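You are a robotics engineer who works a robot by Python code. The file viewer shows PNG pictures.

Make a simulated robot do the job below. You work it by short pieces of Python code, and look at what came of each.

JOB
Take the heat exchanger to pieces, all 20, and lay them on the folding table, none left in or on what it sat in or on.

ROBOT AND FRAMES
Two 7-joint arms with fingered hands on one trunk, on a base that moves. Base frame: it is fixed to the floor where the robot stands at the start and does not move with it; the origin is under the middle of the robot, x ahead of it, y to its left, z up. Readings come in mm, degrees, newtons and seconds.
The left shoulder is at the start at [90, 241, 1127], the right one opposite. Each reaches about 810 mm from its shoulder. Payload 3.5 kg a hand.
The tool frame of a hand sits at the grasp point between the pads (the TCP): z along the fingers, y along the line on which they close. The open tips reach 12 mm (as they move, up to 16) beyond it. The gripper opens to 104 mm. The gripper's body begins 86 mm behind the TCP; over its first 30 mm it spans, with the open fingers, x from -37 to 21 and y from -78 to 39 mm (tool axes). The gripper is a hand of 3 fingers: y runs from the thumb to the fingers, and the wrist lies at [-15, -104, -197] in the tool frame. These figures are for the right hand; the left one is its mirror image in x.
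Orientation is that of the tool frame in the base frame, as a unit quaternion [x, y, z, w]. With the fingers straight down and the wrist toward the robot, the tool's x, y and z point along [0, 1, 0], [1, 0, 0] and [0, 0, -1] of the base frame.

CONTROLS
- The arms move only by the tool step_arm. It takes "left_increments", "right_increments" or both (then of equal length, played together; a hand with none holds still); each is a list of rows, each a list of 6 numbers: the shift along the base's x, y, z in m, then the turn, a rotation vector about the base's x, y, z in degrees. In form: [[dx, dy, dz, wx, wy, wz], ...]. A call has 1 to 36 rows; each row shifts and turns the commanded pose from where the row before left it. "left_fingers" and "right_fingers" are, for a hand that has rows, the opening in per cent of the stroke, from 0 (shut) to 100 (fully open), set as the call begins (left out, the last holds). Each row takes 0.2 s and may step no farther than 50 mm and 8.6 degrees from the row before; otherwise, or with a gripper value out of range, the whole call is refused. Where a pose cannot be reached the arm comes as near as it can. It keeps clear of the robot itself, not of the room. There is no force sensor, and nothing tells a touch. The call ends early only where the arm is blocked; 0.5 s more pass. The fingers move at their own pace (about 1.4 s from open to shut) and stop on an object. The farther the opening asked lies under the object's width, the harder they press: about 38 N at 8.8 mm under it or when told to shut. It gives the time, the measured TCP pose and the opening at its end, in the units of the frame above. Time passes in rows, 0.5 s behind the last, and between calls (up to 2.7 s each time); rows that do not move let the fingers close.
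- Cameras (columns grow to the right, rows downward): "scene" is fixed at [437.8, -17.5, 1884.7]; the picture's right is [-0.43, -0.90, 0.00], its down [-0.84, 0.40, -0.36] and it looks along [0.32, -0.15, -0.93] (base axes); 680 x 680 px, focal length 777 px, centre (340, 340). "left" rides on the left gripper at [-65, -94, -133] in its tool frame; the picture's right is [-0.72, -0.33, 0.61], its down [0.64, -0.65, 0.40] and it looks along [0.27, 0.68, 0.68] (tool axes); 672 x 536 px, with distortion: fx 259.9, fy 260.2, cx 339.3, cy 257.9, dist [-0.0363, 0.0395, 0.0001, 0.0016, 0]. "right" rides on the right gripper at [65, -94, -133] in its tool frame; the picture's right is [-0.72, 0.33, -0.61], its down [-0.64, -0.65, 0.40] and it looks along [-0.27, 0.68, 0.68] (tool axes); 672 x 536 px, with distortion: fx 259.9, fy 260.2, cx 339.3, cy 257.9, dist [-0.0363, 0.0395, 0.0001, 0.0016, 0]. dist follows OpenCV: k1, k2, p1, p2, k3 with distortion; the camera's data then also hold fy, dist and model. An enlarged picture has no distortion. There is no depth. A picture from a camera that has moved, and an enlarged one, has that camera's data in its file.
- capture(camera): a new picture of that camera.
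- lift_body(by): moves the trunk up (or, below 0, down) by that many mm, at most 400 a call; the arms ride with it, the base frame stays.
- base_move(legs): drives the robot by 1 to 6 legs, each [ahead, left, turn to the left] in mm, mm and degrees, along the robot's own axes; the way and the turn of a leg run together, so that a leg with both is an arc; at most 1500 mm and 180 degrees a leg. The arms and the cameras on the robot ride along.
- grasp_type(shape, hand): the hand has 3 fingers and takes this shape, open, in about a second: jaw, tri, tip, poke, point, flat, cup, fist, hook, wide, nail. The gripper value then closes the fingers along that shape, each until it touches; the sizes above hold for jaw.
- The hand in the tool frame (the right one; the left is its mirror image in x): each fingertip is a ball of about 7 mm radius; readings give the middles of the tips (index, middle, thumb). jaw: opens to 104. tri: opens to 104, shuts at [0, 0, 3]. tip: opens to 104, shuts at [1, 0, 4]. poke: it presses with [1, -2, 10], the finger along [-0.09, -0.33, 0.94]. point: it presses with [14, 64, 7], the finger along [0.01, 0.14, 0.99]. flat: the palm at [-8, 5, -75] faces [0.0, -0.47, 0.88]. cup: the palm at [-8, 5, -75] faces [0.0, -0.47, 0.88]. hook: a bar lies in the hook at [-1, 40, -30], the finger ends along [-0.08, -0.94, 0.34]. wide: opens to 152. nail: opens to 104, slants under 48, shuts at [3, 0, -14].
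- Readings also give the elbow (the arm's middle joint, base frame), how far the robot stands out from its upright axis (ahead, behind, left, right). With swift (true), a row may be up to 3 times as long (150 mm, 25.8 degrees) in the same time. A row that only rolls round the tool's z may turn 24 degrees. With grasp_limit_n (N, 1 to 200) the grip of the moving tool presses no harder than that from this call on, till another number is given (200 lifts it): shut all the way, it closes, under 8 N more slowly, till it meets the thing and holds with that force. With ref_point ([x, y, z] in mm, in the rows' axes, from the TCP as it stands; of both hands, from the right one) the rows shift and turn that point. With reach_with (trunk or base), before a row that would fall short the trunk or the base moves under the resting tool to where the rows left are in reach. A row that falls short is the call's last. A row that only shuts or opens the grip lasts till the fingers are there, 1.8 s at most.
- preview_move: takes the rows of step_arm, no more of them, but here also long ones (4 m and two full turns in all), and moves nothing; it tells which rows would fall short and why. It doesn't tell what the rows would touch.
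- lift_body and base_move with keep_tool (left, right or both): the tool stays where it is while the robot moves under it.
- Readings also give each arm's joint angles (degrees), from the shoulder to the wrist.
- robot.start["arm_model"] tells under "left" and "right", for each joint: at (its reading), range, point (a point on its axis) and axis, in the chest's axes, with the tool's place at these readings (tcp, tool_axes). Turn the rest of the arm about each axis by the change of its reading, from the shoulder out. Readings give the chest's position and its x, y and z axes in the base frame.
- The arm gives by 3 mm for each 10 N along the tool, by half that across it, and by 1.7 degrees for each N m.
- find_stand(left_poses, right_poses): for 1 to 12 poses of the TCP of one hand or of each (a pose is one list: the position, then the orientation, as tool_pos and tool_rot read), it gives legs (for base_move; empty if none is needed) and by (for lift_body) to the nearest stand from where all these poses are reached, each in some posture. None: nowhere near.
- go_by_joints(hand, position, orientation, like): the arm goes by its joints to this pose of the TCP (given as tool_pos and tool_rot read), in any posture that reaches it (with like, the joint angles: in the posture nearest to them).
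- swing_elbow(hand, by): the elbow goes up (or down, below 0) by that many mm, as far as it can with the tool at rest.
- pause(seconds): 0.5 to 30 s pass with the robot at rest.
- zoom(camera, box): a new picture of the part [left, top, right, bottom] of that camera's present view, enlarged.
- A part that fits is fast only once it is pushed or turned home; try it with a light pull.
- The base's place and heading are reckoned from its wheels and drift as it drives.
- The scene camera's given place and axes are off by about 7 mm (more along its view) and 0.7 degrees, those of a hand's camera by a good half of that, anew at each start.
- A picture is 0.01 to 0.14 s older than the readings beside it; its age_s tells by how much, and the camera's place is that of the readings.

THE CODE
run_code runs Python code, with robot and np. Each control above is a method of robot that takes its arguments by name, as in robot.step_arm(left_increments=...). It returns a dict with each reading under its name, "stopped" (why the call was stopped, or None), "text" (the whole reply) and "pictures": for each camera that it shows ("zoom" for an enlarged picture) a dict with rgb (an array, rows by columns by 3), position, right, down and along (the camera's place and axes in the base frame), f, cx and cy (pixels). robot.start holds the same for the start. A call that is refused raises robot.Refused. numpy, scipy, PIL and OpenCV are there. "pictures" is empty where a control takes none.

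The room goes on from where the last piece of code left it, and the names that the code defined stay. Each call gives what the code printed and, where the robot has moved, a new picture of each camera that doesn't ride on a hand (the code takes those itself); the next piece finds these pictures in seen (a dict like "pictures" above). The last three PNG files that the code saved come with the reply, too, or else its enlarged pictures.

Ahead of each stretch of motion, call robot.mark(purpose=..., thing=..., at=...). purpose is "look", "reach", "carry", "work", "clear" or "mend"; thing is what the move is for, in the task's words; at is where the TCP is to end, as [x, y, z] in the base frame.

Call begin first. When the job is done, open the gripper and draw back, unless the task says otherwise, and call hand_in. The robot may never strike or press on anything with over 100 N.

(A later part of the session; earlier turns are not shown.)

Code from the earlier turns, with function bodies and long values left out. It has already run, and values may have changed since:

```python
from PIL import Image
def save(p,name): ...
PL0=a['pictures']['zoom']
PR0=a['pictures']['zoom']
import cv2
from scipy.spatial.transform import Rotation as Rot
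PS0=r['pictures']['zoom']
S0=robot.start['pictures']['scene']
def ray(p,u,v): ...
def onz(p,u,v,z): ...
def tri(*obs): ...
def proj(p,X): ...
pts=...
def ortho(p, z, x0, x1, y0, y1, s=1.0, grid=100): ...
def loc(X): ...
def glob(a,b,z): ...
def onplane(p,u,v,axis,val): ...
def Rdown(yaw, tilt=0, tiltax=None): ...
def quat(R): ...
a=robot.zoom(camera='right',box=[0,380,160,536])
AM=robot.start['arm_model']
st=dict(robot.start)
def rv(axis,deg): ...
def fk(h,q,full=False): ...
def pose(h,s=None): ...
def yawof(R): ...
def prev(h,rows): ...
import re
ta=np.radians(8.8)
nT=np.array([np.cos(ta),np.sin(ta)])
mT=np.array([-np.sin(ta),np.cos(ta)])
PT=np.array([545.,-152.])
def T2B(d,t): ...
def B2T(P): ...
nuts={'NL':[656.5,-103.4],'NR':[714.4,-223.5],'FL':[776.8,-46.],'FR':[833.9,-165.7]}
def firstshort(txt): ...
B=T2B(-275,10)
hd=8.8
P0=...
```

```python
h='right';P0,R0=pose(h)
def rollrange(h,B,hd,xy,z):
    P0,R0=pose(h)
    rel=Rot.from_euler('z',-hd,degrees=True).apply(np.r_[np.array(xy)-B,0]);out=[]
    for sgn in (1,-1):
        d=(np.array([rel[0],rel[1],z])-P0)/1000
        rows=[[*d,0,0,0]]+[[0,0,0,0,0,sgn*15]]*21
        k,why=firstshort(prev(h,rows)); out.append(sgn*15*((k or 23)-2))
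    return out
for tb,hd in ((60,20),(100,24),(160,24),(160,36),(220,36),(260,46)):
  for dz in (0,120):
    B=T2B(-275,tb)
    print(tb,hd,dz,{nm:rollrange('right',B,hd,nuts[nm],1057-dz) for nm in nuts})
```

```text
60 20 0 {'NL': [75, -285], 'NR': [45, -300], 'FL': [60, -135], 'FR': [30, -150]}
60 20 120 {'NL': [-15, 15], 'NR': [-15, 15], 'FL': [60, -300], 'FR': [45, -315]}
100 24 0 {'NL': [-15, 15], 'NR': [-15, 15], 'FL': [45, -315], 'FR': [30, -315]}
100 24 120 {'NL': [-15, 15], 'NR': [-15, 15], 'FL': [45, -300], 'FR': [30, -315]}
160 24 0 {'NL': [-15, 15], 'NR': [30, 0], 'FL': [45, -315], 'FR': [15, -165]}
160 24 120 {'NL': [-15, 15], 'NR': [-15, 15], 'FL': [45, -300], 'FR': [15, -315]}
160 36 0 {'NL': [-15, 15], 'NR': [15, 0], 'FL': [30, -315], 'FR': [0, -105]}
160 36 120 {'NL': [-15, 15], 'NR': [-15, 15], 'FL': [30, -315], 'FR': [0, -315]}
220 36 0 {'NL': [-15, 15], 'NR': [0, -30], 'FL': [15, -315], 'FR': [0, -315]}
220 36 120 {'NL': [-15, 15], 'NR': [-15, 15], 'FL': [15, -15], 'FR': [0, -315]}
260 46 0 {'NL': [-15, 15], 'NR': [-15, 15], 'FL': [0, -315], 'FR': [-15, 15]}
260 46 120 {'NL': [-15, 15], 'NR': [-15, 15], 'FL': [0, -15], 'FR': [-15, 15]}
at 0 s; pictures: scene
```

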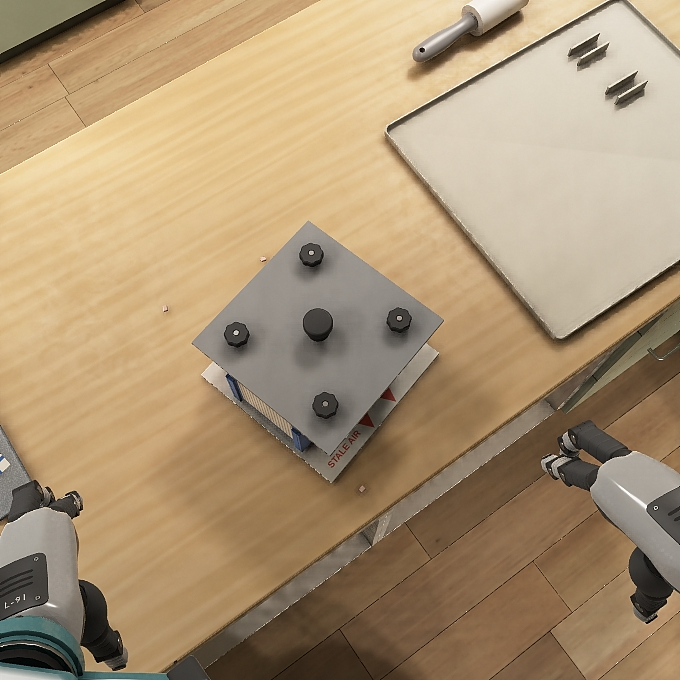

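```python
def rollrange2(h,B,hd,xy,z,mid=-120):
    P0,R0=pose(h)
    rel=Rot.from_euler('z',-hd,degrees=True).apply(np.r_[np.array(xy)-B,0]);out=[]
    for sgn in (1,-1):
        d=(np.array([rel[0],rel[1],z])-P0)/1000
        rows=[[*d,0,0,mid]]+[[0,0,0,0,0,sgn*15]]*14
        k,why=firstshort(prev(h,rows)); out.append(None if k==1 else mid+sgn*15*((k or 16)-2))
    return out
for db,tb,hd in ((-275,40,15),(-275,60,20),(-275,80,18),(-275,100,24),(-275,120,15)):
  for dz in (0,80,160):
    B=T2B(db,tb)
    print(db,tb,hd,dz,{nm:rollrange2('right',B,hd,nuts[nm],1057-dz) for nm in nuts})
```

```text
-275 40 15 0 {'NL': [75, -300], 'NR': [60, -300], 'FL': [None, None], 'FR': [45, -120]}
-275 40 15 80 {'NL': [75, -285], 'NR': [-15, -300], 'FL': [60, -120], 'FR': [45, -315]}
-275 40 15 160 {'NL': [75, -270], 'NR': [-15, -285], 'FL': [60, -150], 'FR': [45, -300]}
-275 60 20 0 {'NL': [75, -285], 'NR': [45, -300], 'FL': [60, -135], 'FR': [30, -150]}
-275 60 20 80 {'NL': [-15, -285], 'NR': [-45, -300], 'FL': [60, -300], 'FR': [30, -315]}
-275 60 20 160 {'NL': [-15, -285], 'NR': [-60, -300], 'FL': [60, -300], 'FR': [45, -315]}
-275 80 18 0 {'NL': [75, -285], 'NR': [45, -300], 'FL': [60, -135], 'FR': [30, -150]}
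-275 80 18 80 {'NL': [-15, -285], 'NR': [-45, -300], 'FL': [60, -300], 'FR': [30, -315]}
-275 80 18 160 {'NL': [-15, -285], 'NR': [-45, -300], 'FL': [60, -300], 'FR': [45, -315]}
-275 100 24 0 {'NL': [-30, -285], 'NR': [-60, -300], 'FL': [45, -315], 'FR': [30, -315]}
-275 100 24 80 {'NL': [-45, -285], 'NR': [-75, -330], 'FL': [45, -300], 'FR': [30, -315]}
-275 100 24 160 {'NL': [-45, -285], 'NR': [-75, -315], 'FL': [45, -300], 'FR': [30, -315]}
-275 120 15 0 {'NL': [75, -285], 'NR': [45, -300], 'FL': [45, -135], 'FR': [30, -135]}
-275 120 15 80 {'NL': [-30, -285], 'NR': [-45, -300], 'FL': [45, -300], 'FR': [30, -315]}
-275 120 15 160 {'NL': [-30, -285], 'NR': [-45, -300], 'FL': [60, -300], 'FR': [30, -315]}
at 0 s; pictures: scene
```

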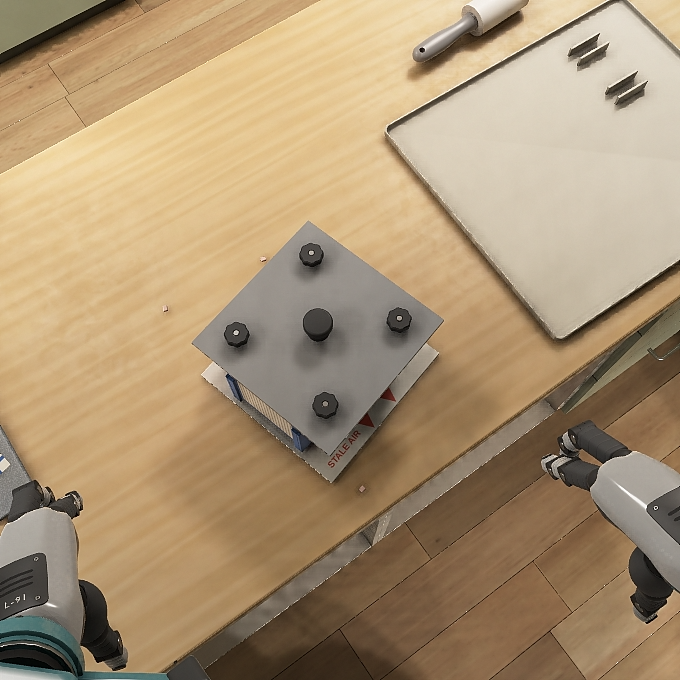

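```python
LOG=[]
def upd(res):
    global st
    for k,v in res.items():
        if k not in('pictures',): st[k]=v
    LOG.append({k:v for k,v in res.items() if k not in('pictures','text')})
    if res.get('stopped'): print('STOPPED:',res['stopped'])
    return res
def show(h='right'):
    P,R=pose(h);print(f"t={st['clock']} {h} pos",P,'yaw %.1f'%yawof(R),'z',np.round(R[:,2],3).tolist(),'open',st[h+'_opening'],'q',st[h+'_joint angles'],'base',st['robot x, y, heading'])
def cap(c): return robot.capture(camera=c)['pictures'][c]
def zoom(c,box): return robot.zoom(camera=c,box=[int(round(b)) for b in box])['pictures']['zoom']
def zoomat(c,X,half,full=None):
    p=full or cap(c);u,v=proj(p,X);H,W=p['rgb'].shape[:2]
    hx=half*W/H
    u=np.clip(u,hx,W-hx);v=np.clip(v,half,H-half)
    return zoom(c,[u-hx,v-half,u+hx,v+half])
robot.mark(purpose='reach',thing='nuts of the heat exchanger',at=[727,-193,1321])
B=T2B(-275,80);al=Rot.from_euler('z',-9,degrees=True).apply(np.r_[B,0])[:2]/0.996
res=upd(robot.base_move(legs=[[float(al[0]),float(al[1]),18.0]]));print(B,res['text'])
L=cap('left');Rr=cap('right');save(L,'l.png');save(Rr,'r.png')
```

```text
[ 261. -115.] clock: 2.5
left_tool_pos: [742.6, 177.4, 1306.9]
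left_tool_rot: [0.592, 0.806, 0.0, 0.0]
left_opening: 103.2
left_shape: jaw
left_fingertips: [[-5.7, 57.6, 2.5], [10.9, 58.9, 4.4], [0.3, -59.2, 2.4]]
left_joint angles: [131.1, 14.3, -55.0, 62.1, 66.5, -115.2, 40.3]
left_elbow: [492.4, 266.3, 1292.3]
right_tool_pos: [723.7, -196.1, 1320.1]
right_tool_rot: [0.591, 0.807, 0.0, 0.0]
right_opening: 103.7
right_shape: jaw
right_fingertips: [[5.8, 57.4, 2.9], [-11.2, 58.4, 4.2], [-0.8, -59.1, 2.5]]
right_joint angles: [149.0, 40.6, -71.6, 90.0, -81.1, 115.2, -127.3]
right_elbow: [624.1, -433.6, 1315.3]
trunk travel left (down, up): [-225.0, 529.0]
robot x, y, heading: [258.0, -112.8, 17.5]
stands out: [625.0, 240.0, 370.0, 489.0]
chest position: [326.4, -92.1, 1131.2]
chest axes: [[0.9353, 0.2953, -0.1949], [-0.3011, 0.9536, -0.0001], [0.1859, 0.0588, 0.9808]]
at 2 s; pictures: scene, l.png, r.png
```

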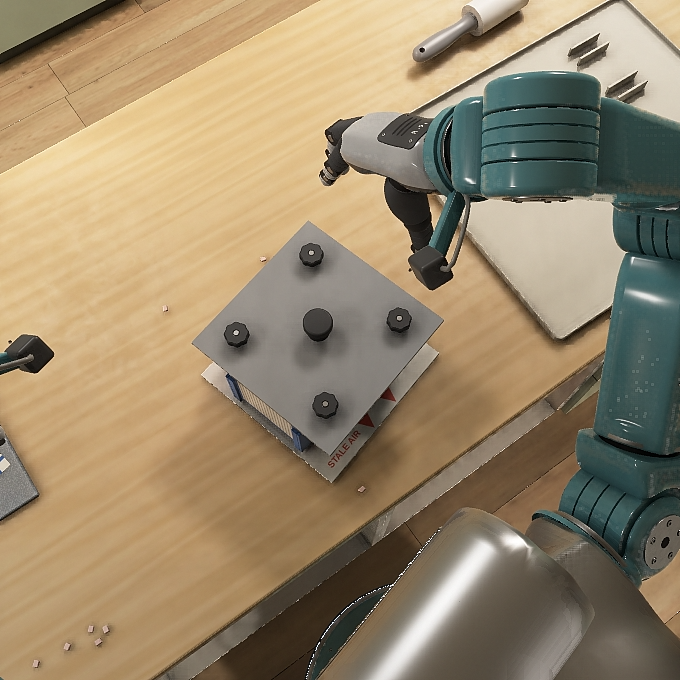

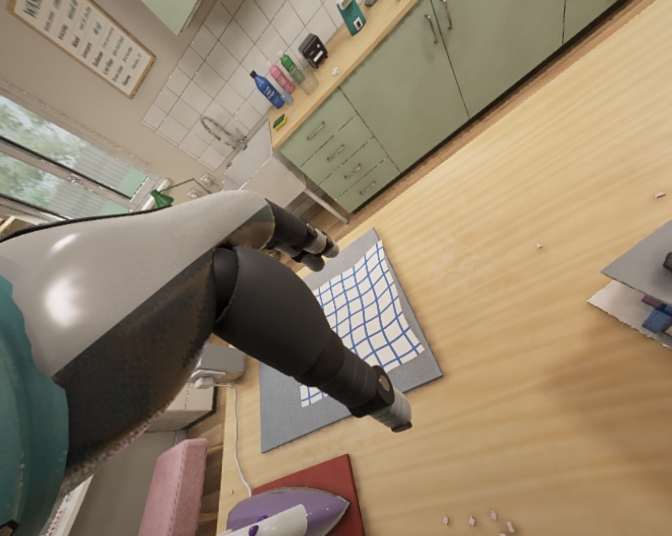

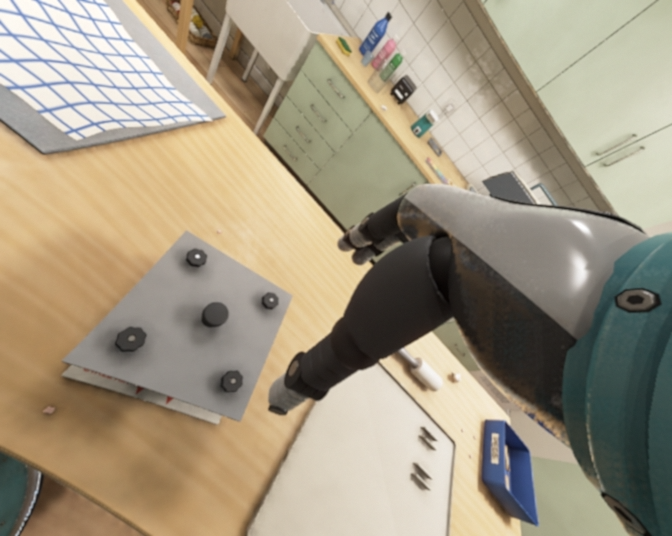

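```python
def blob(p,uv,rad=25,thr=None,dbg=False):
    im=np.asarray(p['rgb']).astype(float).mean(2);u,v=[int(round(x)) for x in uv]
    u0,v0=max(u-rad,0),max(v-rad,0)
    sub=im[v0:v+rad+1,u0:u+rad+1]
    dark=np.percentile(sub,10)
    best=None
    for th_ in ([thr] if thr else [dark+25,dark+40,dark+60]):
        n,lab,stt,cen=cv2.connectedComponentsWithStats((sub>th_).astype(np.uint8))
        for i in range(1,n):
            x,y,w,hh,a=stt[i]
            if x==0 or y==0 or x+w==sub.shape[1] or y+hh==sub.shape[0] or a<6: continue
            if a<0.55*w*hh: continue
            dd=np.hypot(cen[i][0]+u0-uv[0],cen[i][1]+v0-uv[1])
            if best is None or a>best[2]*1.3: best=(cen[i]+[u0,v0],dd,a)
        if best: break
    return None if best is None else best[0]
Z1=zoom('right',[90,225,300,415]);save(Z1,'z1.png')
obs={}
for k in nuts:
    X=np.r_[nuts[k],1058.8]
    uv=blob(Z1,proj(Z1,X),30);obs[k]=uv
    print(k,proj(Z1,X),uv,None if uv is None else onz(Z1,*uv,1058.8))
```

```text
NL [112.3 325.9] None None
NR [416.  446.1] None None
FL [310.6  85.6] None None
FR [530.2 209.3] [551.2 211.1] [ 844.1 -174.  1058.8]
at 2 s; pictures: z1.png
```

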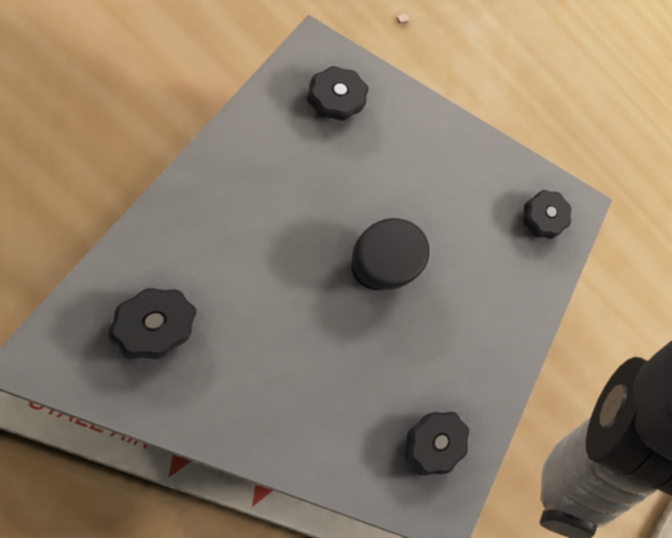

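```python
for k,g in {'NL':(154,320),'NR':(441,442),'FL':(340,89),'FR':(551,211)}.items():
    uv=blob(Z1,g,22);obs[k]=uv
    X=onz(Z1,*uv,1058.8);print(k,uv,X,X[:2]-nuts[k])
W={k:onz(Z1,*obs[k],1058.8)[:2] for k in obs}
print([np.linalg.norm(W[a]-W[b]).round(2) for a,b in (('NL','NR'),('NR','FR'),('FR','FL'),('FL','NL'))])
print([np.linalg.norm(np.array(nuts[a])-nuts[b]).round(2) for a,b in (('NL','NR'),('NR','FR'),('FR','FL'),('FL','NL'))])
print(np.degrees(np.arctan2(*(W['FL']+W['FR']-W['NL']-W['NR'])[::-1])),np.degrees(np.arctan2(*(W['FL']+W['NL']-W['FR']-W['NR'])[::-1]))-90)
print({k:v for k,v in Z1.items() if k!='rgb'})
Z2=zoom('right',[425,380,625,536]);save(Z2,'z2.png')
Z3=zoom('left',[560,200,672,360]);save(Z3,'z3.png')
```

```text
NL [153.7 320.4] [ 667.8 -109.9 1058.8] [11.3 -6.5]
NR [440.9 441.6] [ 723.8 -230.1 1058.8] [ 9.4 -6.6]
FL [340.1  88.5] [ 788.2  -53.8 1058.8] [11.4 -7.8]
FR [551.2 211. ] [ 844.2 -174.  1058.8] [10.3 -8.3]
[np.float64(132.5), np.float64(132.81), np.float64(132.58), np.float64(132.77)]
[np.float64(133.33), np.float64(132.74), np.float64(132.62), np.float64(133.29)]
24.97718708998081 24.98035299999131
{'position': array([ 615.6, -162.6, 1453.6]), 'right': array([ 0.5, -0.6,  0.6]), 'down': array([-0.4, -0.8, -0.4]), 'along': array([ 0.7, -0. , -0.7]), 'f': 729.8, 'cx': 742.5, 'cy': 93.0, 'age_s': 0.089}
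at 2 s; pictures: z2.png, z3.png
```

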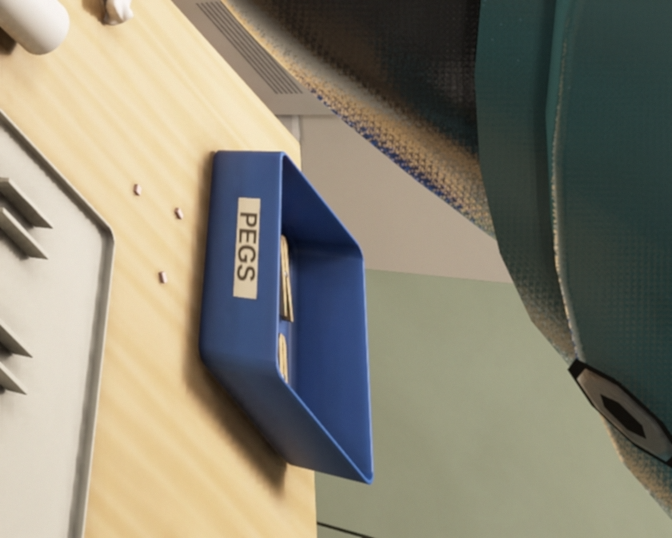

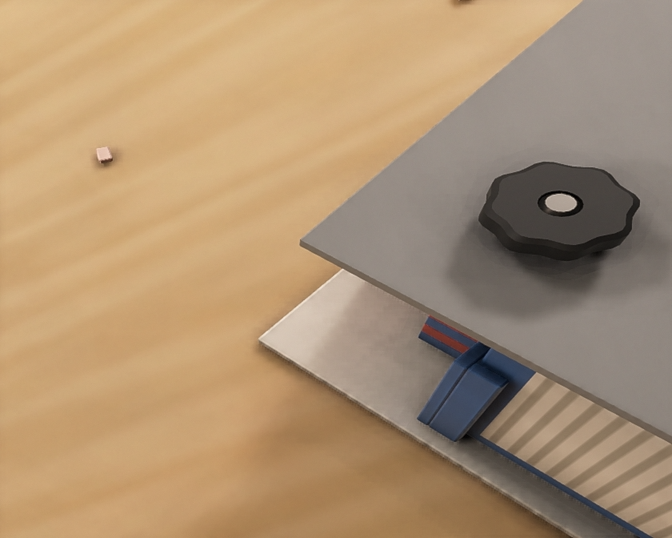

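```python
CMD={h:pose(h) for h in('left','right')}
YAW={'left':17.5,'right':17.5}
def smooth(n):
    # eased fractions with gentle ends
    if n<=2: return np.arange(1,n+1)/n
    w=np.ones(n);w[0]=w[-1]=0.55
    return np.cumsum(w)/w.sum()
def mkrows(h,wps,v=45,w=8.3,start=None):
    """wps: list of (pos, dyaw_deg or rotvec, [v]); straight pieces"""
    P=(start if start is not None else CMD[h][0]).copy();rows=[]
    for wp in wps:
        tgt=np.array(wp[0],float);rot=np.array([0,0,wp[1]],float) if np.isscalar(wp[1]) else np.array(wp[1],float)
        vv=wp[2] if len(wp)>2 else v
        n=max(1,int(np.ceil(max(np.linalg.norm(tgt-P)/vv,np.linalg.norm(rot)/w)-1e-6)))
        rows+=[[*((tgt-P)/n/1000),*(rot/n)]]*n;P=tgt
    return [[float(x) for x in r_] for r_ in rows]
def run(h,rows,fingers=None,check=True,**kw):
    if check:
        txt=robot.preview_move(**{h+'_increments':rows[:36]})['text']
        if 'every row is in reach' not in txt: print('PREVIEW',txt);raise RuntimeError('not in reach')
    for i in range(0,len(rows),36):
        ch=rows[i:i+36];a={h+'_increments':ch,**kw}
        if fingers is not None: a[h+'_fingers']=fingers
        res=upd(robot.step_arm(**a))
        P,R=CMD[h]
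        for r_ in ch:
            P=P+np.array(r_[:3])*1000;R=Rot.from_rotvec(np.radians(r_[3:])).as_matrix()@R;YAW[h]+=r_[5]
        CMD[h]=(P,R)
        if res.get('stopped'):
            print(res['text']);raise RuntimeError('stopped')
    Pm,Rm=pose(h)
    print(f"t={st['clock']} {h} pos",Pm,'err',Pm-CMD[h][0],'rot err',np.degrees(Rot.from_matrix(Rm@CMD[h][1].T).as_rotvec()),'yaw %.1f'%YAW[h],'open',st[h+'_opening'],'q',st[h+'_joint angles'])
    return res
VIEWS=[(Z1,dict(obs))]
robot.mark(purpose='reach',thing='near right nut',at=[724,-230,1057])
rows=mkrows('right',[([724,-222,1205],-141)])
res=run('right',rows,fingers=45)
print(res['text'])
Rr=cap('right');save(Rr,'r.png')
```

```text
PREVIEW right hand would fall short: row 7, 8, 9, 10, 11, 12, 13, 14, 15, 16, 17 (row 7: joint 1, 6 at its end (1 is at the shoulder); short by 6.0 mm and 8.0 degrees; the last pose is in reach with the trunk moved by 100.0 mm; with reach_with the robot looks for a place from which the rows are in reach)
right fingertips at the last pose, as now bent (base frame): [[698.0, -274.0, 1202.0], [684.0, -265.0, 1201.0], [758.0, -173.0, 1203.0]]
Traceback (most recent call last):
  File "code16", line 38, in <module>
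    res=run('right',rows,fingers=45)
  File "code16", line 21, in run
    if 'every row is in reach' not in txt: print('PREVIEW',txt);raise RuntimeError('not in reach')
                                                                ^^^^^^^^^^^^^^^^^^^^^^^^^^^^^^^^^^
RuntimeError: not in reach
at 2 s; pictures: scene
```

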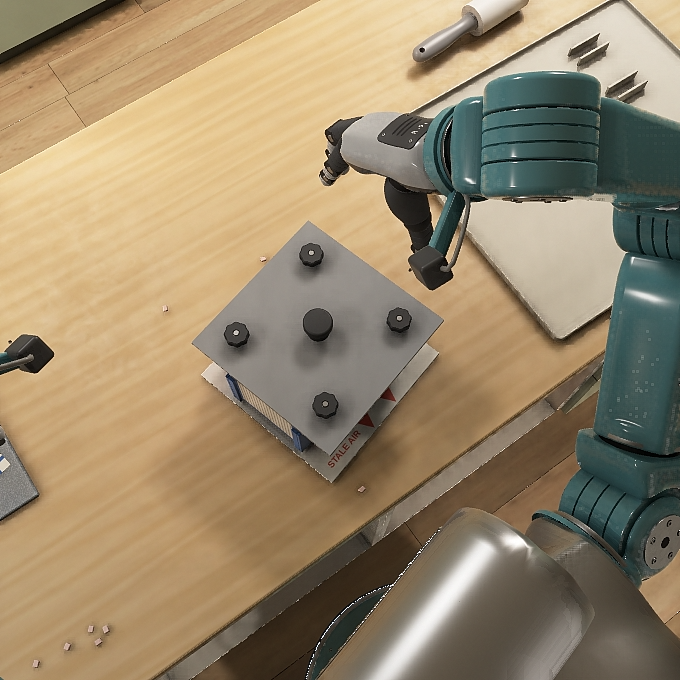

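```python
rows=mkrows('right',[([724,-230,1105],-41)])
rest=[[0,0,0,0,0,-23.]]*5+[[0,0,-0.004,0,0,-8.]]*3+[[0,0,0,0,0,-21.]]*5
print(prev('right',rows+rest))
res=run('right',rows,fingers=45)
Rr=cap('right');save(Rr,'r.png')
```

```text
every row is in reach
right fingertips at the last pose, as now bent (base frame): [[717.0, -173.0, 1091.0], [734.0, -171.0, 1090.0], [728.0, -289.0, 1092.0]]
t=3.9 right pos [ 725.  -225.5 1106.2] err [1.  4.5 1.2] rot err [ 0.1 -0.2 -0.1] yaw -23.5 open 47.0 q [146.2, 51.3, -98.9, 131.2, -85.4, 109.0, -67.1]
at 4 s; pictures: scene, r.png
```

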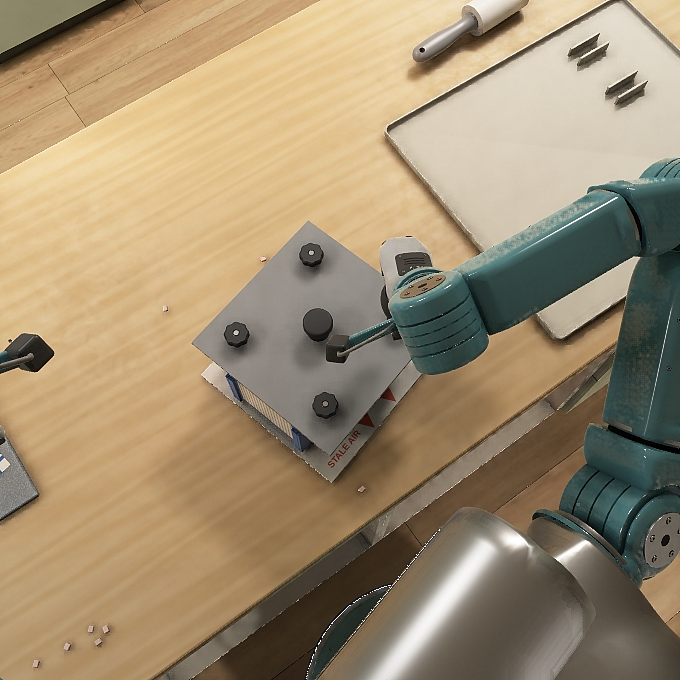

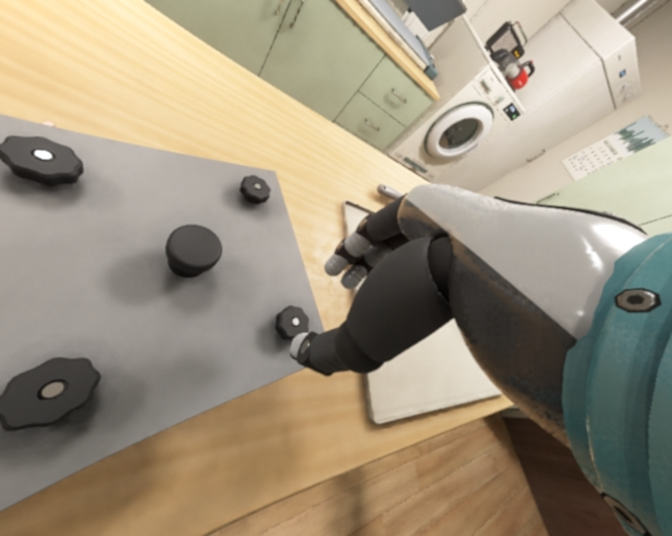

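```python
def cap(c):
    res=robot.capture(camera=c)
    for k,v in res.items():
        if k not in('pictures','text','stopped'): st[k]=v
    return res['pictures'][c]
RODS={k:np.r_[W[k],1058.8] for k in W}
OBS=[(Z1,k,obs[k]) for k in obs]
def seerods(c='right',names=None,add=True,tile='t.png'):
    full=cap(c);tiles=[];out=[]
    for k in names or RODS:
        X=RODS[k];u,v=proj(full,X)
        if not(8<u<664 and 8<v<528) or (X-full['position'])@full['along']<20: continue
        z=zoomat(c,X,48,full);dist=(X-z['position'])@z['along'];rad=int(z['f']*11/dist)
        g=proj(z,X);uv=blob(z,g,rad)
        im=np.asarray(z['rgb']).astype(np.uint8).copy()
        cv2.drawMarker(im,tuple(int(round(x)) for x in g),(0,255,0),0,14,1)
        if uv is not None:
            cv2.drawMarker(im,tuple(int(round(x)) for x in uv),(255,0,0),1,10,1);out.append((z,k,uv))
        cv2.putText(im,k,(10,30),0,1,(255,255,0),2)
        tiles.append(cv2.resize(im,(448,358),interpolation=cv2.INTER_AREA))
        print(k,None if uv is None else onz(z,*uv,X[2]))
    if tiles:
        while len(tiles)%2: tiles.append(tiles[0]*0)
        Image.fromarray(np.vstack([np.hstack(tiles[i:i+2]) for i in range(0,len(tiles),2)])).save(tile)
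    return out
o1=seerods(tile='t1.png');show()
res=run('right',[[0,0,0,0,0,-20.]]*6)
o2=seerods(tile='t2.png');show()
```

```text
NL [ 673.4 -111.2 1058.8]
NR [ 726.6 -226.  1058.8]
FL [ 788.3  -58.  1058.8]
FR [ 841.8 -172.9 1058.8]
t=3.9 right pos [ 725.  -225.5 1106.2] yaw -23.5 z [0.003, 0.002, -1.0] open 47.0 q [146.2, 51.3, -98.9, 131.2, -85.4, 109.0, -67.1] base [258.2, -112.9, 17.5]
t=5.7 right pos [ 725.6 -231.  1106.9] err [ 1.6 -1.   1.9] rot err [-0.  -0.3 -0.6] yaw -143.5 open 44.1 q [152.6, 28.7, -133.7, 90.3, -32.1, 114.8, 23.6]
NL None
NR [ 732.6 -224.3 1058.8]
t=5.7 right pos [ 725.6 -231.  1106.9] yaw -144.0 z [0.004, -0.0, -1.0] open 44.1 q [152.6, 28.7, -133.7, 90.3, -32.1, 114.8, 23.6] base [258.2, -112.9, 17.5]
at 6 s; pictures: scene, t1.png, t2.png
```

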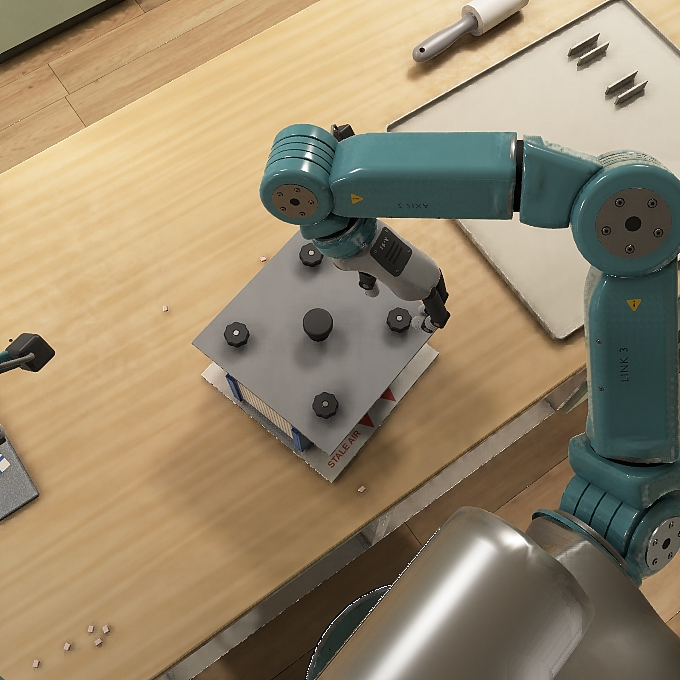

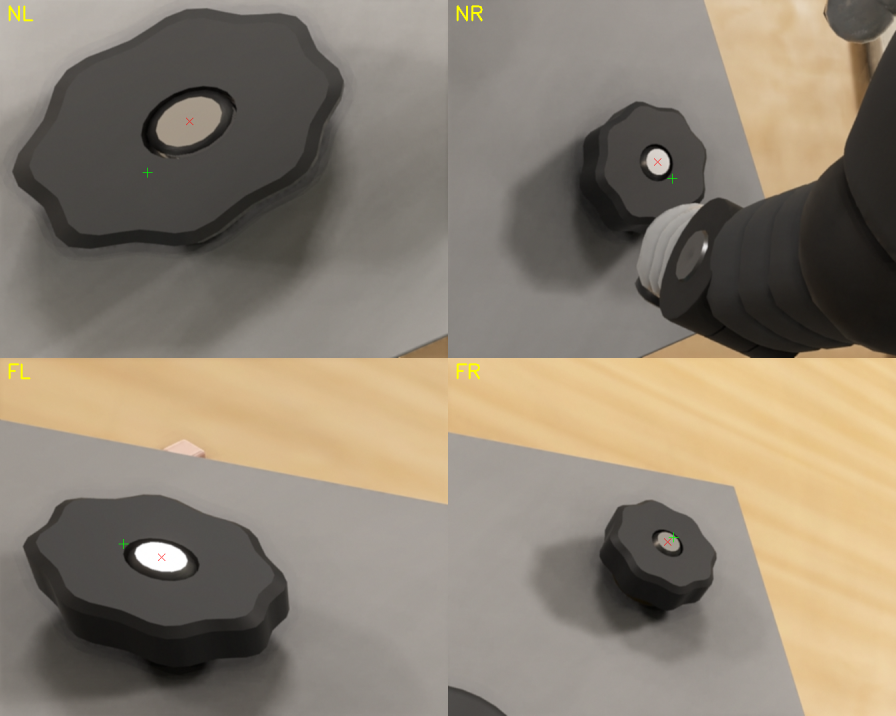

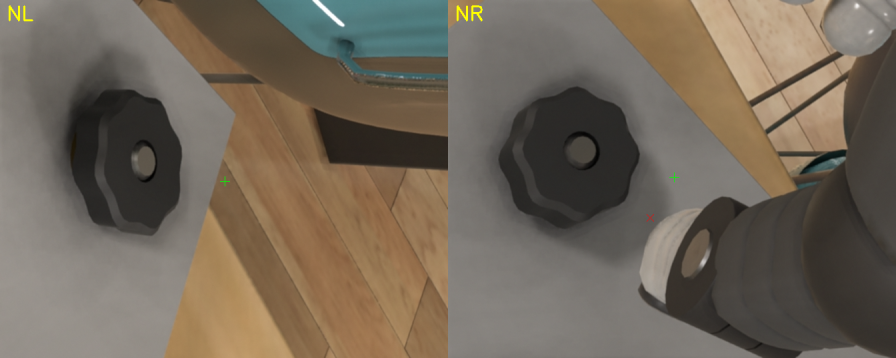

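```python
full=cap('right');save(full,'r.png');o2=[]
for k,g in (('NL',(216,240)),('NR',(201,225))):
    z=zoomat('right',RODS[k],48,full);uv=blob(z,g,38,thr=None)
    im=np.asarray(z['rgb']).astype(float).mean(2);print(k,uv,im[g[1],g[0]],im[g[1]-45,g[0]])
    o2.append((z,k,np.array(g,float) if uv is None or np.linalg.norm(uv-g)>5 else uv))
OBS=[(Z1,k,obs[k]) for k in obs]+o1+o2
from scipy.optimize import least_squares
CAL={'right':np.zeros(6),'left':np.zeros(6),'scene':np.zeros(6)}
def corr(p,c):
    M=np.array([p['right'],p['down'],p['along']],float).T
    M2=M@Rot.from_rotvec(np.radians(c[:3])).as_matrix()
    q=dict(p);q['right'],q['down'],q['along']=M2.T;q['position']=np.array(p['position'])+M@c[3:6];return q
SG={'NL':(-1,1),'NR':(-1,-1),'FL':(1,1),'FR':(1,-1)}
def rodpos(x,k):
    a=np.radians(x[3]);s=x[4]/2;i,j=SG[k]
    return np.array([x[0]+s*(i*np.cos(a)-j*np.sin(a)),x[1]+s*(i*np.sin(a)+j*np.cos(a)),x[2]])
OLD=[(PS0,'scene',dict(zip(('NL','NR','FL','FR'),[pts['rod'+k][0] for k in ('NL','NR','FL','FR')]))),
     (PL0,'left',dict(zip(('NL','NR','FL','FR'),[pts['rod'+k][1] for k in ('NL','NR','FL','FR')]))),
     (PR0,'right',dict(zip(('NL','NR','FL','FR'),[pts['rod'+k][2] for k in ('NL','NR','FL','FR')])))]
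def angres(p,X,uv):
    return (proj(p,X)-uv)/p['f']*((X-p['position'])@p['along'])   # ~mm
def fit(OBS):
    def f(x):
        r_=[]
        for p,k,uv in OBS: r_+=list(angres(corr(p,x[5:11]),rodpos(x,k),uv)/0.7)
        cal={'right':x[5:11],'left':x[11:17],'scene':x[17:23]}
        xo=np.array([x[23],x[24],x[2],x[25],x[4]])
        for p,c,d in OLD:
            for k,uv in d.items(): r_+=list(angres(corr(p,cal[c]),rodpos(xo,k),np.array(uv))/1.0)
        r_+=list(angres(corr(Z3,cal['left']),rodpos(x,'FL'),np.array([560,202]))/1.0)
        r_+=list(x[5:11]/[.3,.3,.3,2.5,2.5,4])+list(x[11:17]/[.3,.3,.3,2.5,2.5,4])+list(x[17:23]/[.5,.5,.5,5,5,8])
        return np.array(r_)
    x0=np.r_[756,-142,1055,25,133,np.zeros(18),745,-135,25.5]
    s=least_squares(f,x0);return s
s=fit(OBS);np.set_printoptions(precision=2)
print(s.x[:5],'\nR',s.x[5:11],'\nL',s.x[11:17],'\nS',s.x[17:23],s.x[23:]);print(s.fun[:len(OBS)*2]*0.7,s.fun[len(OBS)*2:])
print(np.sqrt(np.diag(np.linalg.inv(s.jac.T@s.jac)))[:11])
print({k:rodpos(s.x,k) for k in SG})
```

```text
NL [214.8 242.5] 85.0 40.0
NR [199.1 226.6] 73.33333333333333 43.333333333333336
[ 763.44 -147.66 1042.19   24.98  137.63] 
R [-0.15  0.23 -0.29  1.98  2.74  1.89] 
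L [ 0.14 -0.15  0.07 -0.93 -0.24  4.67] 
S [  0.29  -0.15  -0.4   -0.29  -1.02 -10.14] [ 761.26 -140.35   25.52]
[ 0.5  -0.07  0.12 -0.03  0.4   0.14 -0.06  0.44  0.03  0.3   0.01  0.11 -0.57 -0.49 -0.02 -0.06 -0.56 -0.35  0.54  0.18] [ 0.3   0.36  0.38 -0.34 -0.42  0.22 -0.28 -0.29 -0.33 -0.04 -0.21 -0.23  0.38 -0.14  0.26  0.02 -0.   -0.03 -0.49 -0.21  0.08 -0.07 -0.08  0.38 -0.24  0.36
 -0.49  0.78 -0.96  0.79  1.1   0.47  0.46 -0.5   0.22 -0.37 -0.1   1.17  0.59 -0.29 -0.8  -0.06 -0.2  -1.27]
[0.5  0.53 2.68 0.25 0.69 0.15 0.15 0.18 1.65 1.24 1.69]
{'NL': array([ 672.  , -114.35, 1042.19]), 'NR': array([ 730.13, -239.1 , 1042.19]), 'FL': array([ 796.76,  -56.22, 1042.19]), 'FR': array([ 854.88, -180.98, 1042.19])}
at 6 s; pictures: r.png
```

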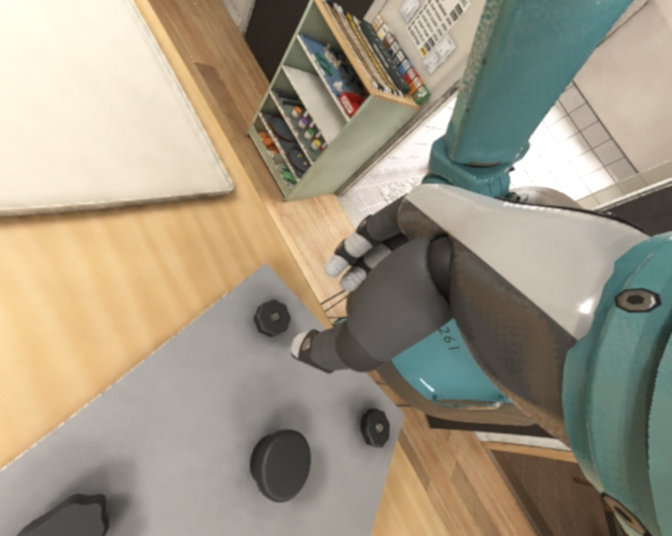

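```python
def adopt(x):
    global RODS,XF
    XF=x.copy();CAL['right']=x[5:11].copy();CAL['left']=x[11:17].copy();CAL['scene']=x[17:23].copy()
    RODS={k:rodpos(x,k) for k in SG}
adopt(s.x)
rows=[[0,0,0,0,0,-21.]]*5+mkrows('right',[([729.5,-238.5,1072],-24,15)])
res=run('right',rows)
def seerods(c='right',names=None,tile='t.png',half=48):
    full=corr(cap(c),CAL[c]);tiles=[];out=[]
    for k in names or RODS:
        X=RODS[k];u,v=proj(full,X)
        if not(8<u<664 and 8<v<528) or (X-full['position'])@full['along']<20: continue
        z=zoomat(c,X,half,full);zc=corr(z,CAL[c]);dist=(X-z['position'])@z['along'];rad=int(z['f']*8/dist)
        g=proj(zc,X);uv=blob(z,g,rad)
        im=np.asarray(z['rgb']).astype(np.uint8).copy()
        cv2.drawMarker(im,tuple(int(round(x)) for x in g),(0,255,0),0,14,1)
        if uv is not None:
            cv2.drawMarker(im,tuple(int(round(x)) for x in uv),(255,0,0),1,10,1)
        out.append((z,k,uv))
        cv2.putText(im,k,(10,30),0,1,(255,255,0),2)
        tiles.append(cv2.resize(im,(448,358),interpolation=cv2.INTER_AREA))
        print(k,None if uv is None else (onz(zc,*uv,X[2]),onz(zc,*uv,X[2])-X))
    if tiles:
        while len(tiles)%2: tiles.append(tiles[0]*0)
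        Image.fromarray(np.vstack([np.hstack(tiles[i:i+2]) for i in range(0,len(tiles),2)])).save(tile)
    return out
o3=seerods();save(cap('right'),'r.png');show()
```

```text
t=7.7 right pos [ 731.8 -239.2 1072.1] err [ 2.3 -0.7  0.1] rot err [ 0.    0.23 -0.09] yaw -272.5 open 44.1 q [150.0, 73.8, -116.9, 116.2, -51.6, 70.1, 150.4]
NL (array([ 669.85, -116.42, 1042.19]), array([-2.15, -2.07,  0.  ]))
NR (array([ 727.72, -240.28, 1042.19]), array([-2.4 , -1.18,  0.  ]))
FL None
FR None
t=7.7 right pos [ 731.8 -239.2 1072.1] yaw 87.5 z [-0.004, 0.0, -1.0] open 44.1 q [150.0, 73.8, -116.9, 116.2, -51.6, 70.1, 150.4] base [258.2, -112.9, 17.5]
at 8 s; pictures: scene, t.png, r.png
```

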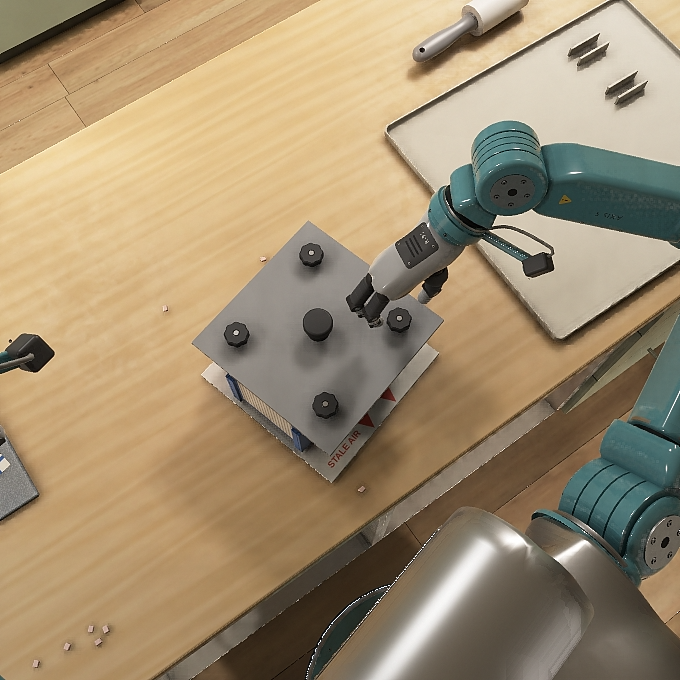

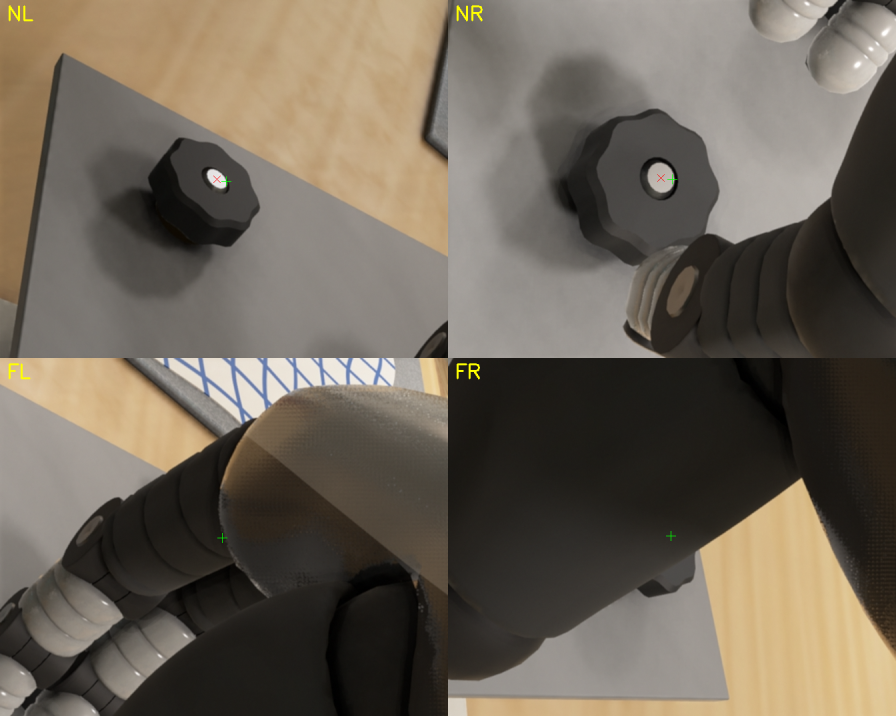

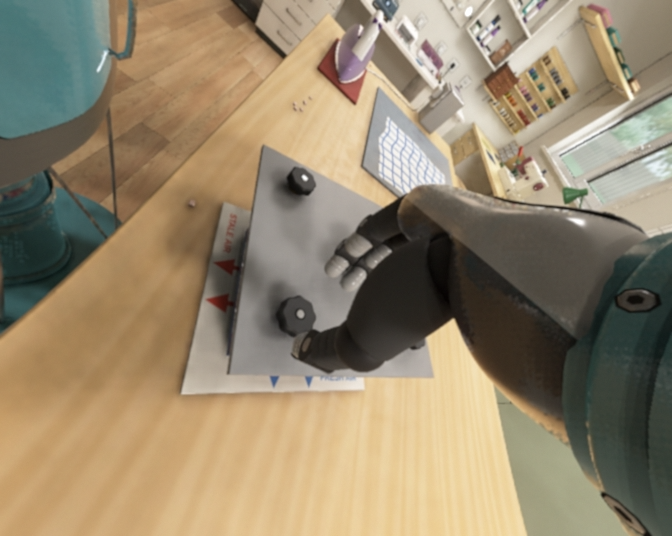

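```python
OBS+= [o for o in o3 if o[2] is not None]
s=fit(OBS);adopt(s.x)
print(s.x[:5],'\nR',s.x[5:11],'\nL',s.x[11:17],'\nS',s.x[17:23],s.x[23:]);print(s.fun[:len(OBS)*2]*0.7)
print(np.sqrt(np.diag(np.linalg.inv(s.jac.T@s.jac)))[:11]);print(RODS)
cS,cL,cR=corr(PS0,CAL['scene']),corr(PL0,CAL['left']),corr(PR0,CAL['right'])
for k,(a,b,c) in pts.items(): print(k,*tri((cS,*a),(cL,*b),(cR,*c)))
print(st['right_fingertips'])
full=corr(cap('right'),CAL['right']);P,R=pose('right')
z=zoom('right',[265,215,415,375]);zc=corr(z,CAL['right']);im=np.asarray(z['rgb']).astype(np.uint8).copy()
for t in st['right_fingertips']:
    X=P+R@np.array(t);g=proj(zc,X);cv2.circle(im,tuple(int(round(x)) for x in g),int(7*z['f']/((X-zc['position'])@zc['along'])),(0,255,0),1)
Image.fromarray(im).save('z1.png')
```

```text
[ 763.27 -147.8  1041.04   24.82  138.07] 
R [-0.18  0.14 -0.16  2.61  3.3   2.02] 
L [ 0.17 -0.14  0.11 -1.06 -0.01  4.94] 
S [  0.3   -0.14  -0.35  -0.3   -1.   -11.28] [ 761.86 -140.65   25.45]
[ 0.3  -0.09 -0.02  0.19  0.46  0.18  0.09  0.58 -0.46  0.37 -0.46  0.37 -0.7  -0.08 -0.36  0.3  -0.96 -1.11  0.22 -0.58  1.28  0.2   0.97  0.02]
[0.44 0.5  2.59 0.24 0.62 0.15 0.14 0.17 1.6  1.21 1.68]
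{'NL': array([ 671.64, -114.12, 1041.04]), 'NR': array([ 729.6 , -239.44, 1041.04]), 'FL': array([ 796.95,  -56.16, 1041.04]), 'FR': array([ 854.91, -181.47, 1041.04])}
rodNL [ 670.09 -108.06 1040.89] [0.36 0.37 0.08]
rodNR [ 729.19 -232.65 1040.77] [0.48 0.13 0.45]
rodFL [ 794.77  -48.74 1040.78] [0.42 0.28 0.16]
rodFR [ 853.41 -173.09 1041.49] [0.25 0.24 0.03]
lidNL [ 617.35  -89.56 1021.98] [0.88 0.73 1.06]
lidNR [ 710.16 -284.7  1024.24] [0.06 0.64 0.61]
lidFL [ 813.26    4.32 1022.46] [0.69 0.65 0.21]
lidFR [ 905.52 -191.77 1024.83] [1.02 1.18 0.7 ]
baseNL [610.07 -87.33 899.96] [0.97 0.46 0.64]
baseNR [ 707.18 -292.11  905.01] [0.66 1.37 2.01]
baseFL [817.56  12.6  899.59] [0.76 0.92 0.47]
knob [ 760.72 -139.98 1051.52] [0.6  0.5  1.05]
crumb [ 585.88 -117.99  901.13] [0.52 0.62 0.12]
[[6.0, 30.5, 4.2], [-10.4, 30.0, 4.3], [-0.4, -30.6, 3.4]]
at 8 s; pictures: z1.png
```

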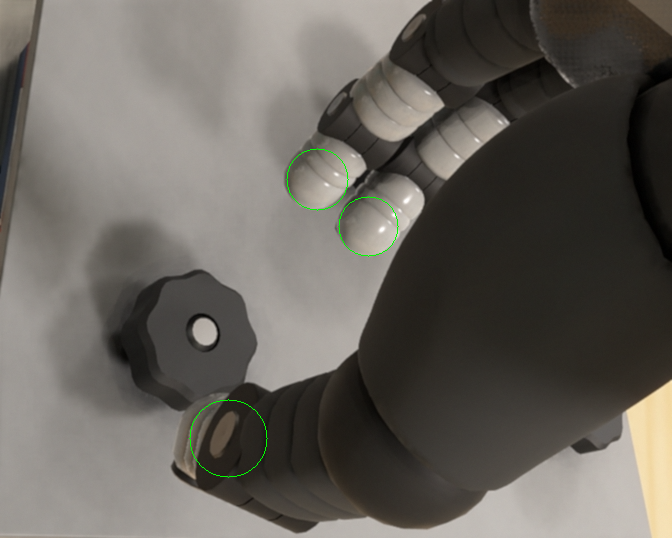

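```python
ZR=[[0.,0,0,0,0,0]]
res=run('right',mkrows('right',[([727.8,-239.0,1047],0,25),([727.8,-239.0,1040.5],0)]))
res=run('right',ZR,fingers=0,grasp_limit_n=20,check=False)
print(st['right_fingertips'])
def handpic(name='z1.png',box=[245,205,415,375],c='right'):
    z=zoom(c,box);save(z,name);return z
H0=handpic()
```

```text
t=8.5 right pos [ 730.3 -239.  1042.6] err [2.5 0.  2.1] rot err [0.01 0.34 0.03] yaw -272.5 open 44.1 q [146.8, 75.9, -118.3, 119.2, -54.9, 66.7, 149.6]
t=10.1 right pos [ 730.1 -239.6 1041.9] err [ 2.3 -0.6  1.4] rot err [0.   0.23 0.03] yaw -272.5 open 20.3 q [146.8, 76.0, -118.3, 119.2, -54.9, 66.7, 149.5]
[[6.0, 18.1, 4.0], [-10.9, 15.3, 3.9], [0.0, -17.5, 3.6]]
at 10 s; pictures: scene, z1.png
```

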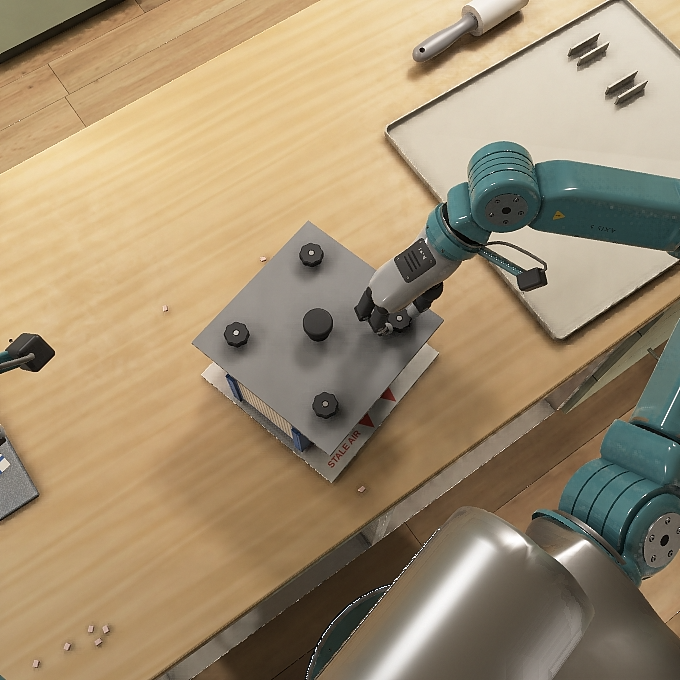

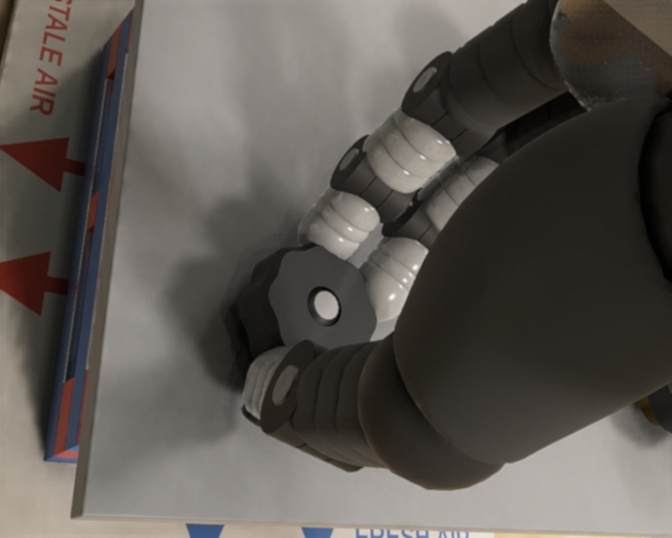

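```python
robot.mark(purpose='work',thing='near right nut',at=[730,-239,1042])
res=run('right',[[0,0,0,0,0,12.]]+[[0,0,0,0,0,18.]]*6)
print(st['right_fingertips'])
H1=handpic()
z=zoom('scene',[170,200,470,500]);save(z,'z2.png')
```

```text
t=12.0 right pos [ 729.7 -238.6 1041.3] err [1.9 0.4 0.8] rot err [0.16 0.04 0.17] yaw -152.5 open 18.4 q [133.8, 40.4, -115.2, 94.7, -42.1, 114.4, 41.9]
[[4.0, 18.4, 4.5], [-10.9, 15.3, 3.9], [0.0, -17.5, 3.6]]
at 12 s; pictures: scene, z1.png, z2.png
```

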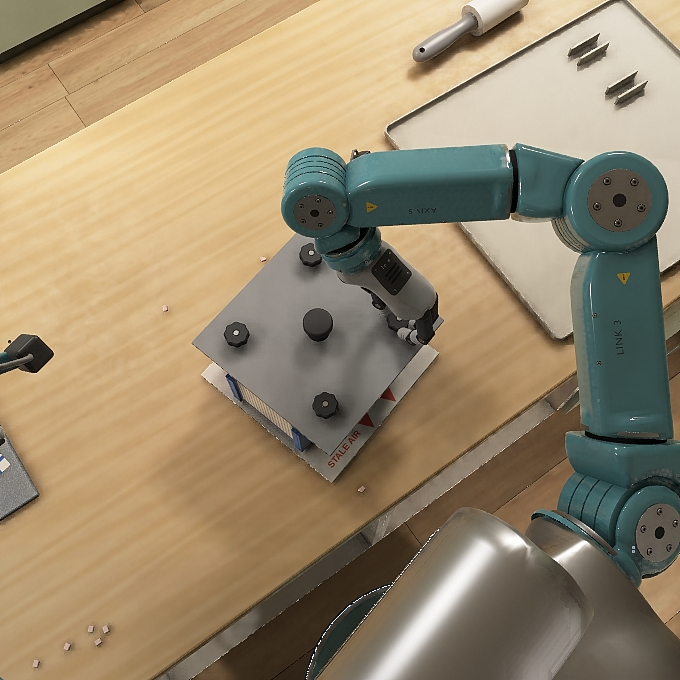

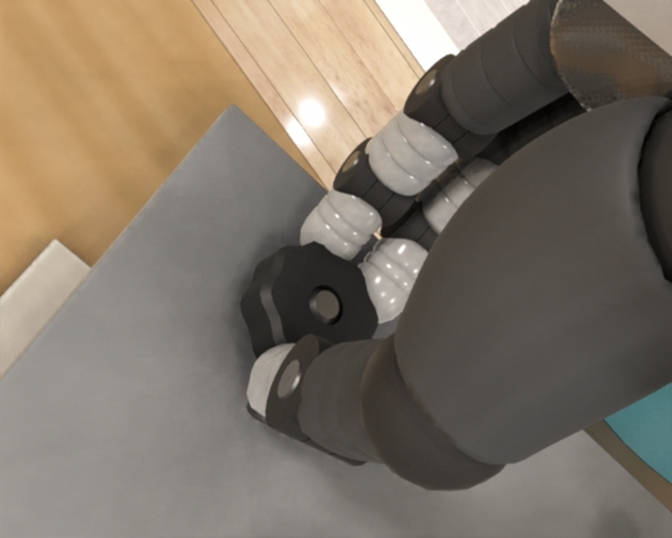

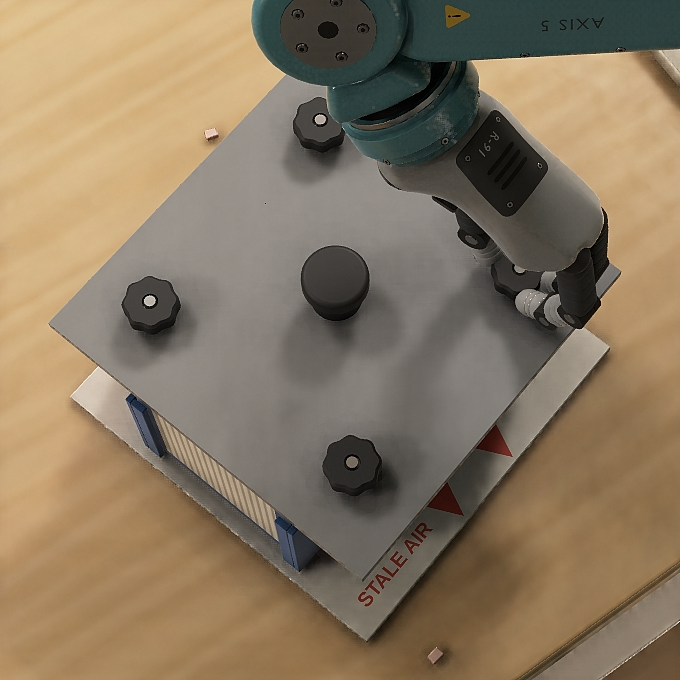

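```python
for n in (9,8,7):
    print(n,prev('right',[[0,0,0,0,0,22.]]*n)[:200])
try: print(robot.preview_move(right_increments=[[0,0,0.0003,0,0,22.]]*2)['text'][:200])
except Exception as e: print(e)
res=run('right',[[0,0,0,0,0,22.]]*8)
print(st['right_fingertips'])
H2=handpic()
full=corr(cap('right'),CAL['right'])
z=zoomat('right',RODS['NR'],45,full);save(z,'z2.png');H2z=z
```

```text
9 every row is in reach
right fingertips at the last pose, as now bent (base frame): [[739.0, -223.0, 1038.0], [748.0, -236.0, 1038.0], [718.0, -253.0, 1039.0]]
8 every row is in reach
right fingertips at the last pose, as now bent (base frame): [[744.0, -227.0, 1038.0], [748.0, -243.0, 1038.0], [714.0, -247.0, 1039.0]]
7 every row is in reach
right fingertips at the last pose, as now bent (base frame): [[748.0, -234.0, 1038.0], [745.0, -250.0, 1038.0], [712.0, -241.0, 1039.0]]
every row is in reach
right fingertips at the last pose, as now bent (base frame): [[729.0, -258.0, 1038.0], [714.0, -250.0, 1038.0], [734.0, -222.0, 1039.0]]
t=14.1 right pos [ 729.6 -239.6 1042.1] err [ 1.8 -0.6  1.6] rot err [-0.25 -0.38  0.1 ] yaw 23.5 open 18.7 q [146.6, 75.4, -109.1, 141.0, -96.1, 78.3, -119.5]
[[4.0, 18.4, 4.5], [-12.2, 13.4, 3.1], [0.0, -17.5, 3.6]]
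at 14 s; pictures: scene, z1.png, z2.png
```

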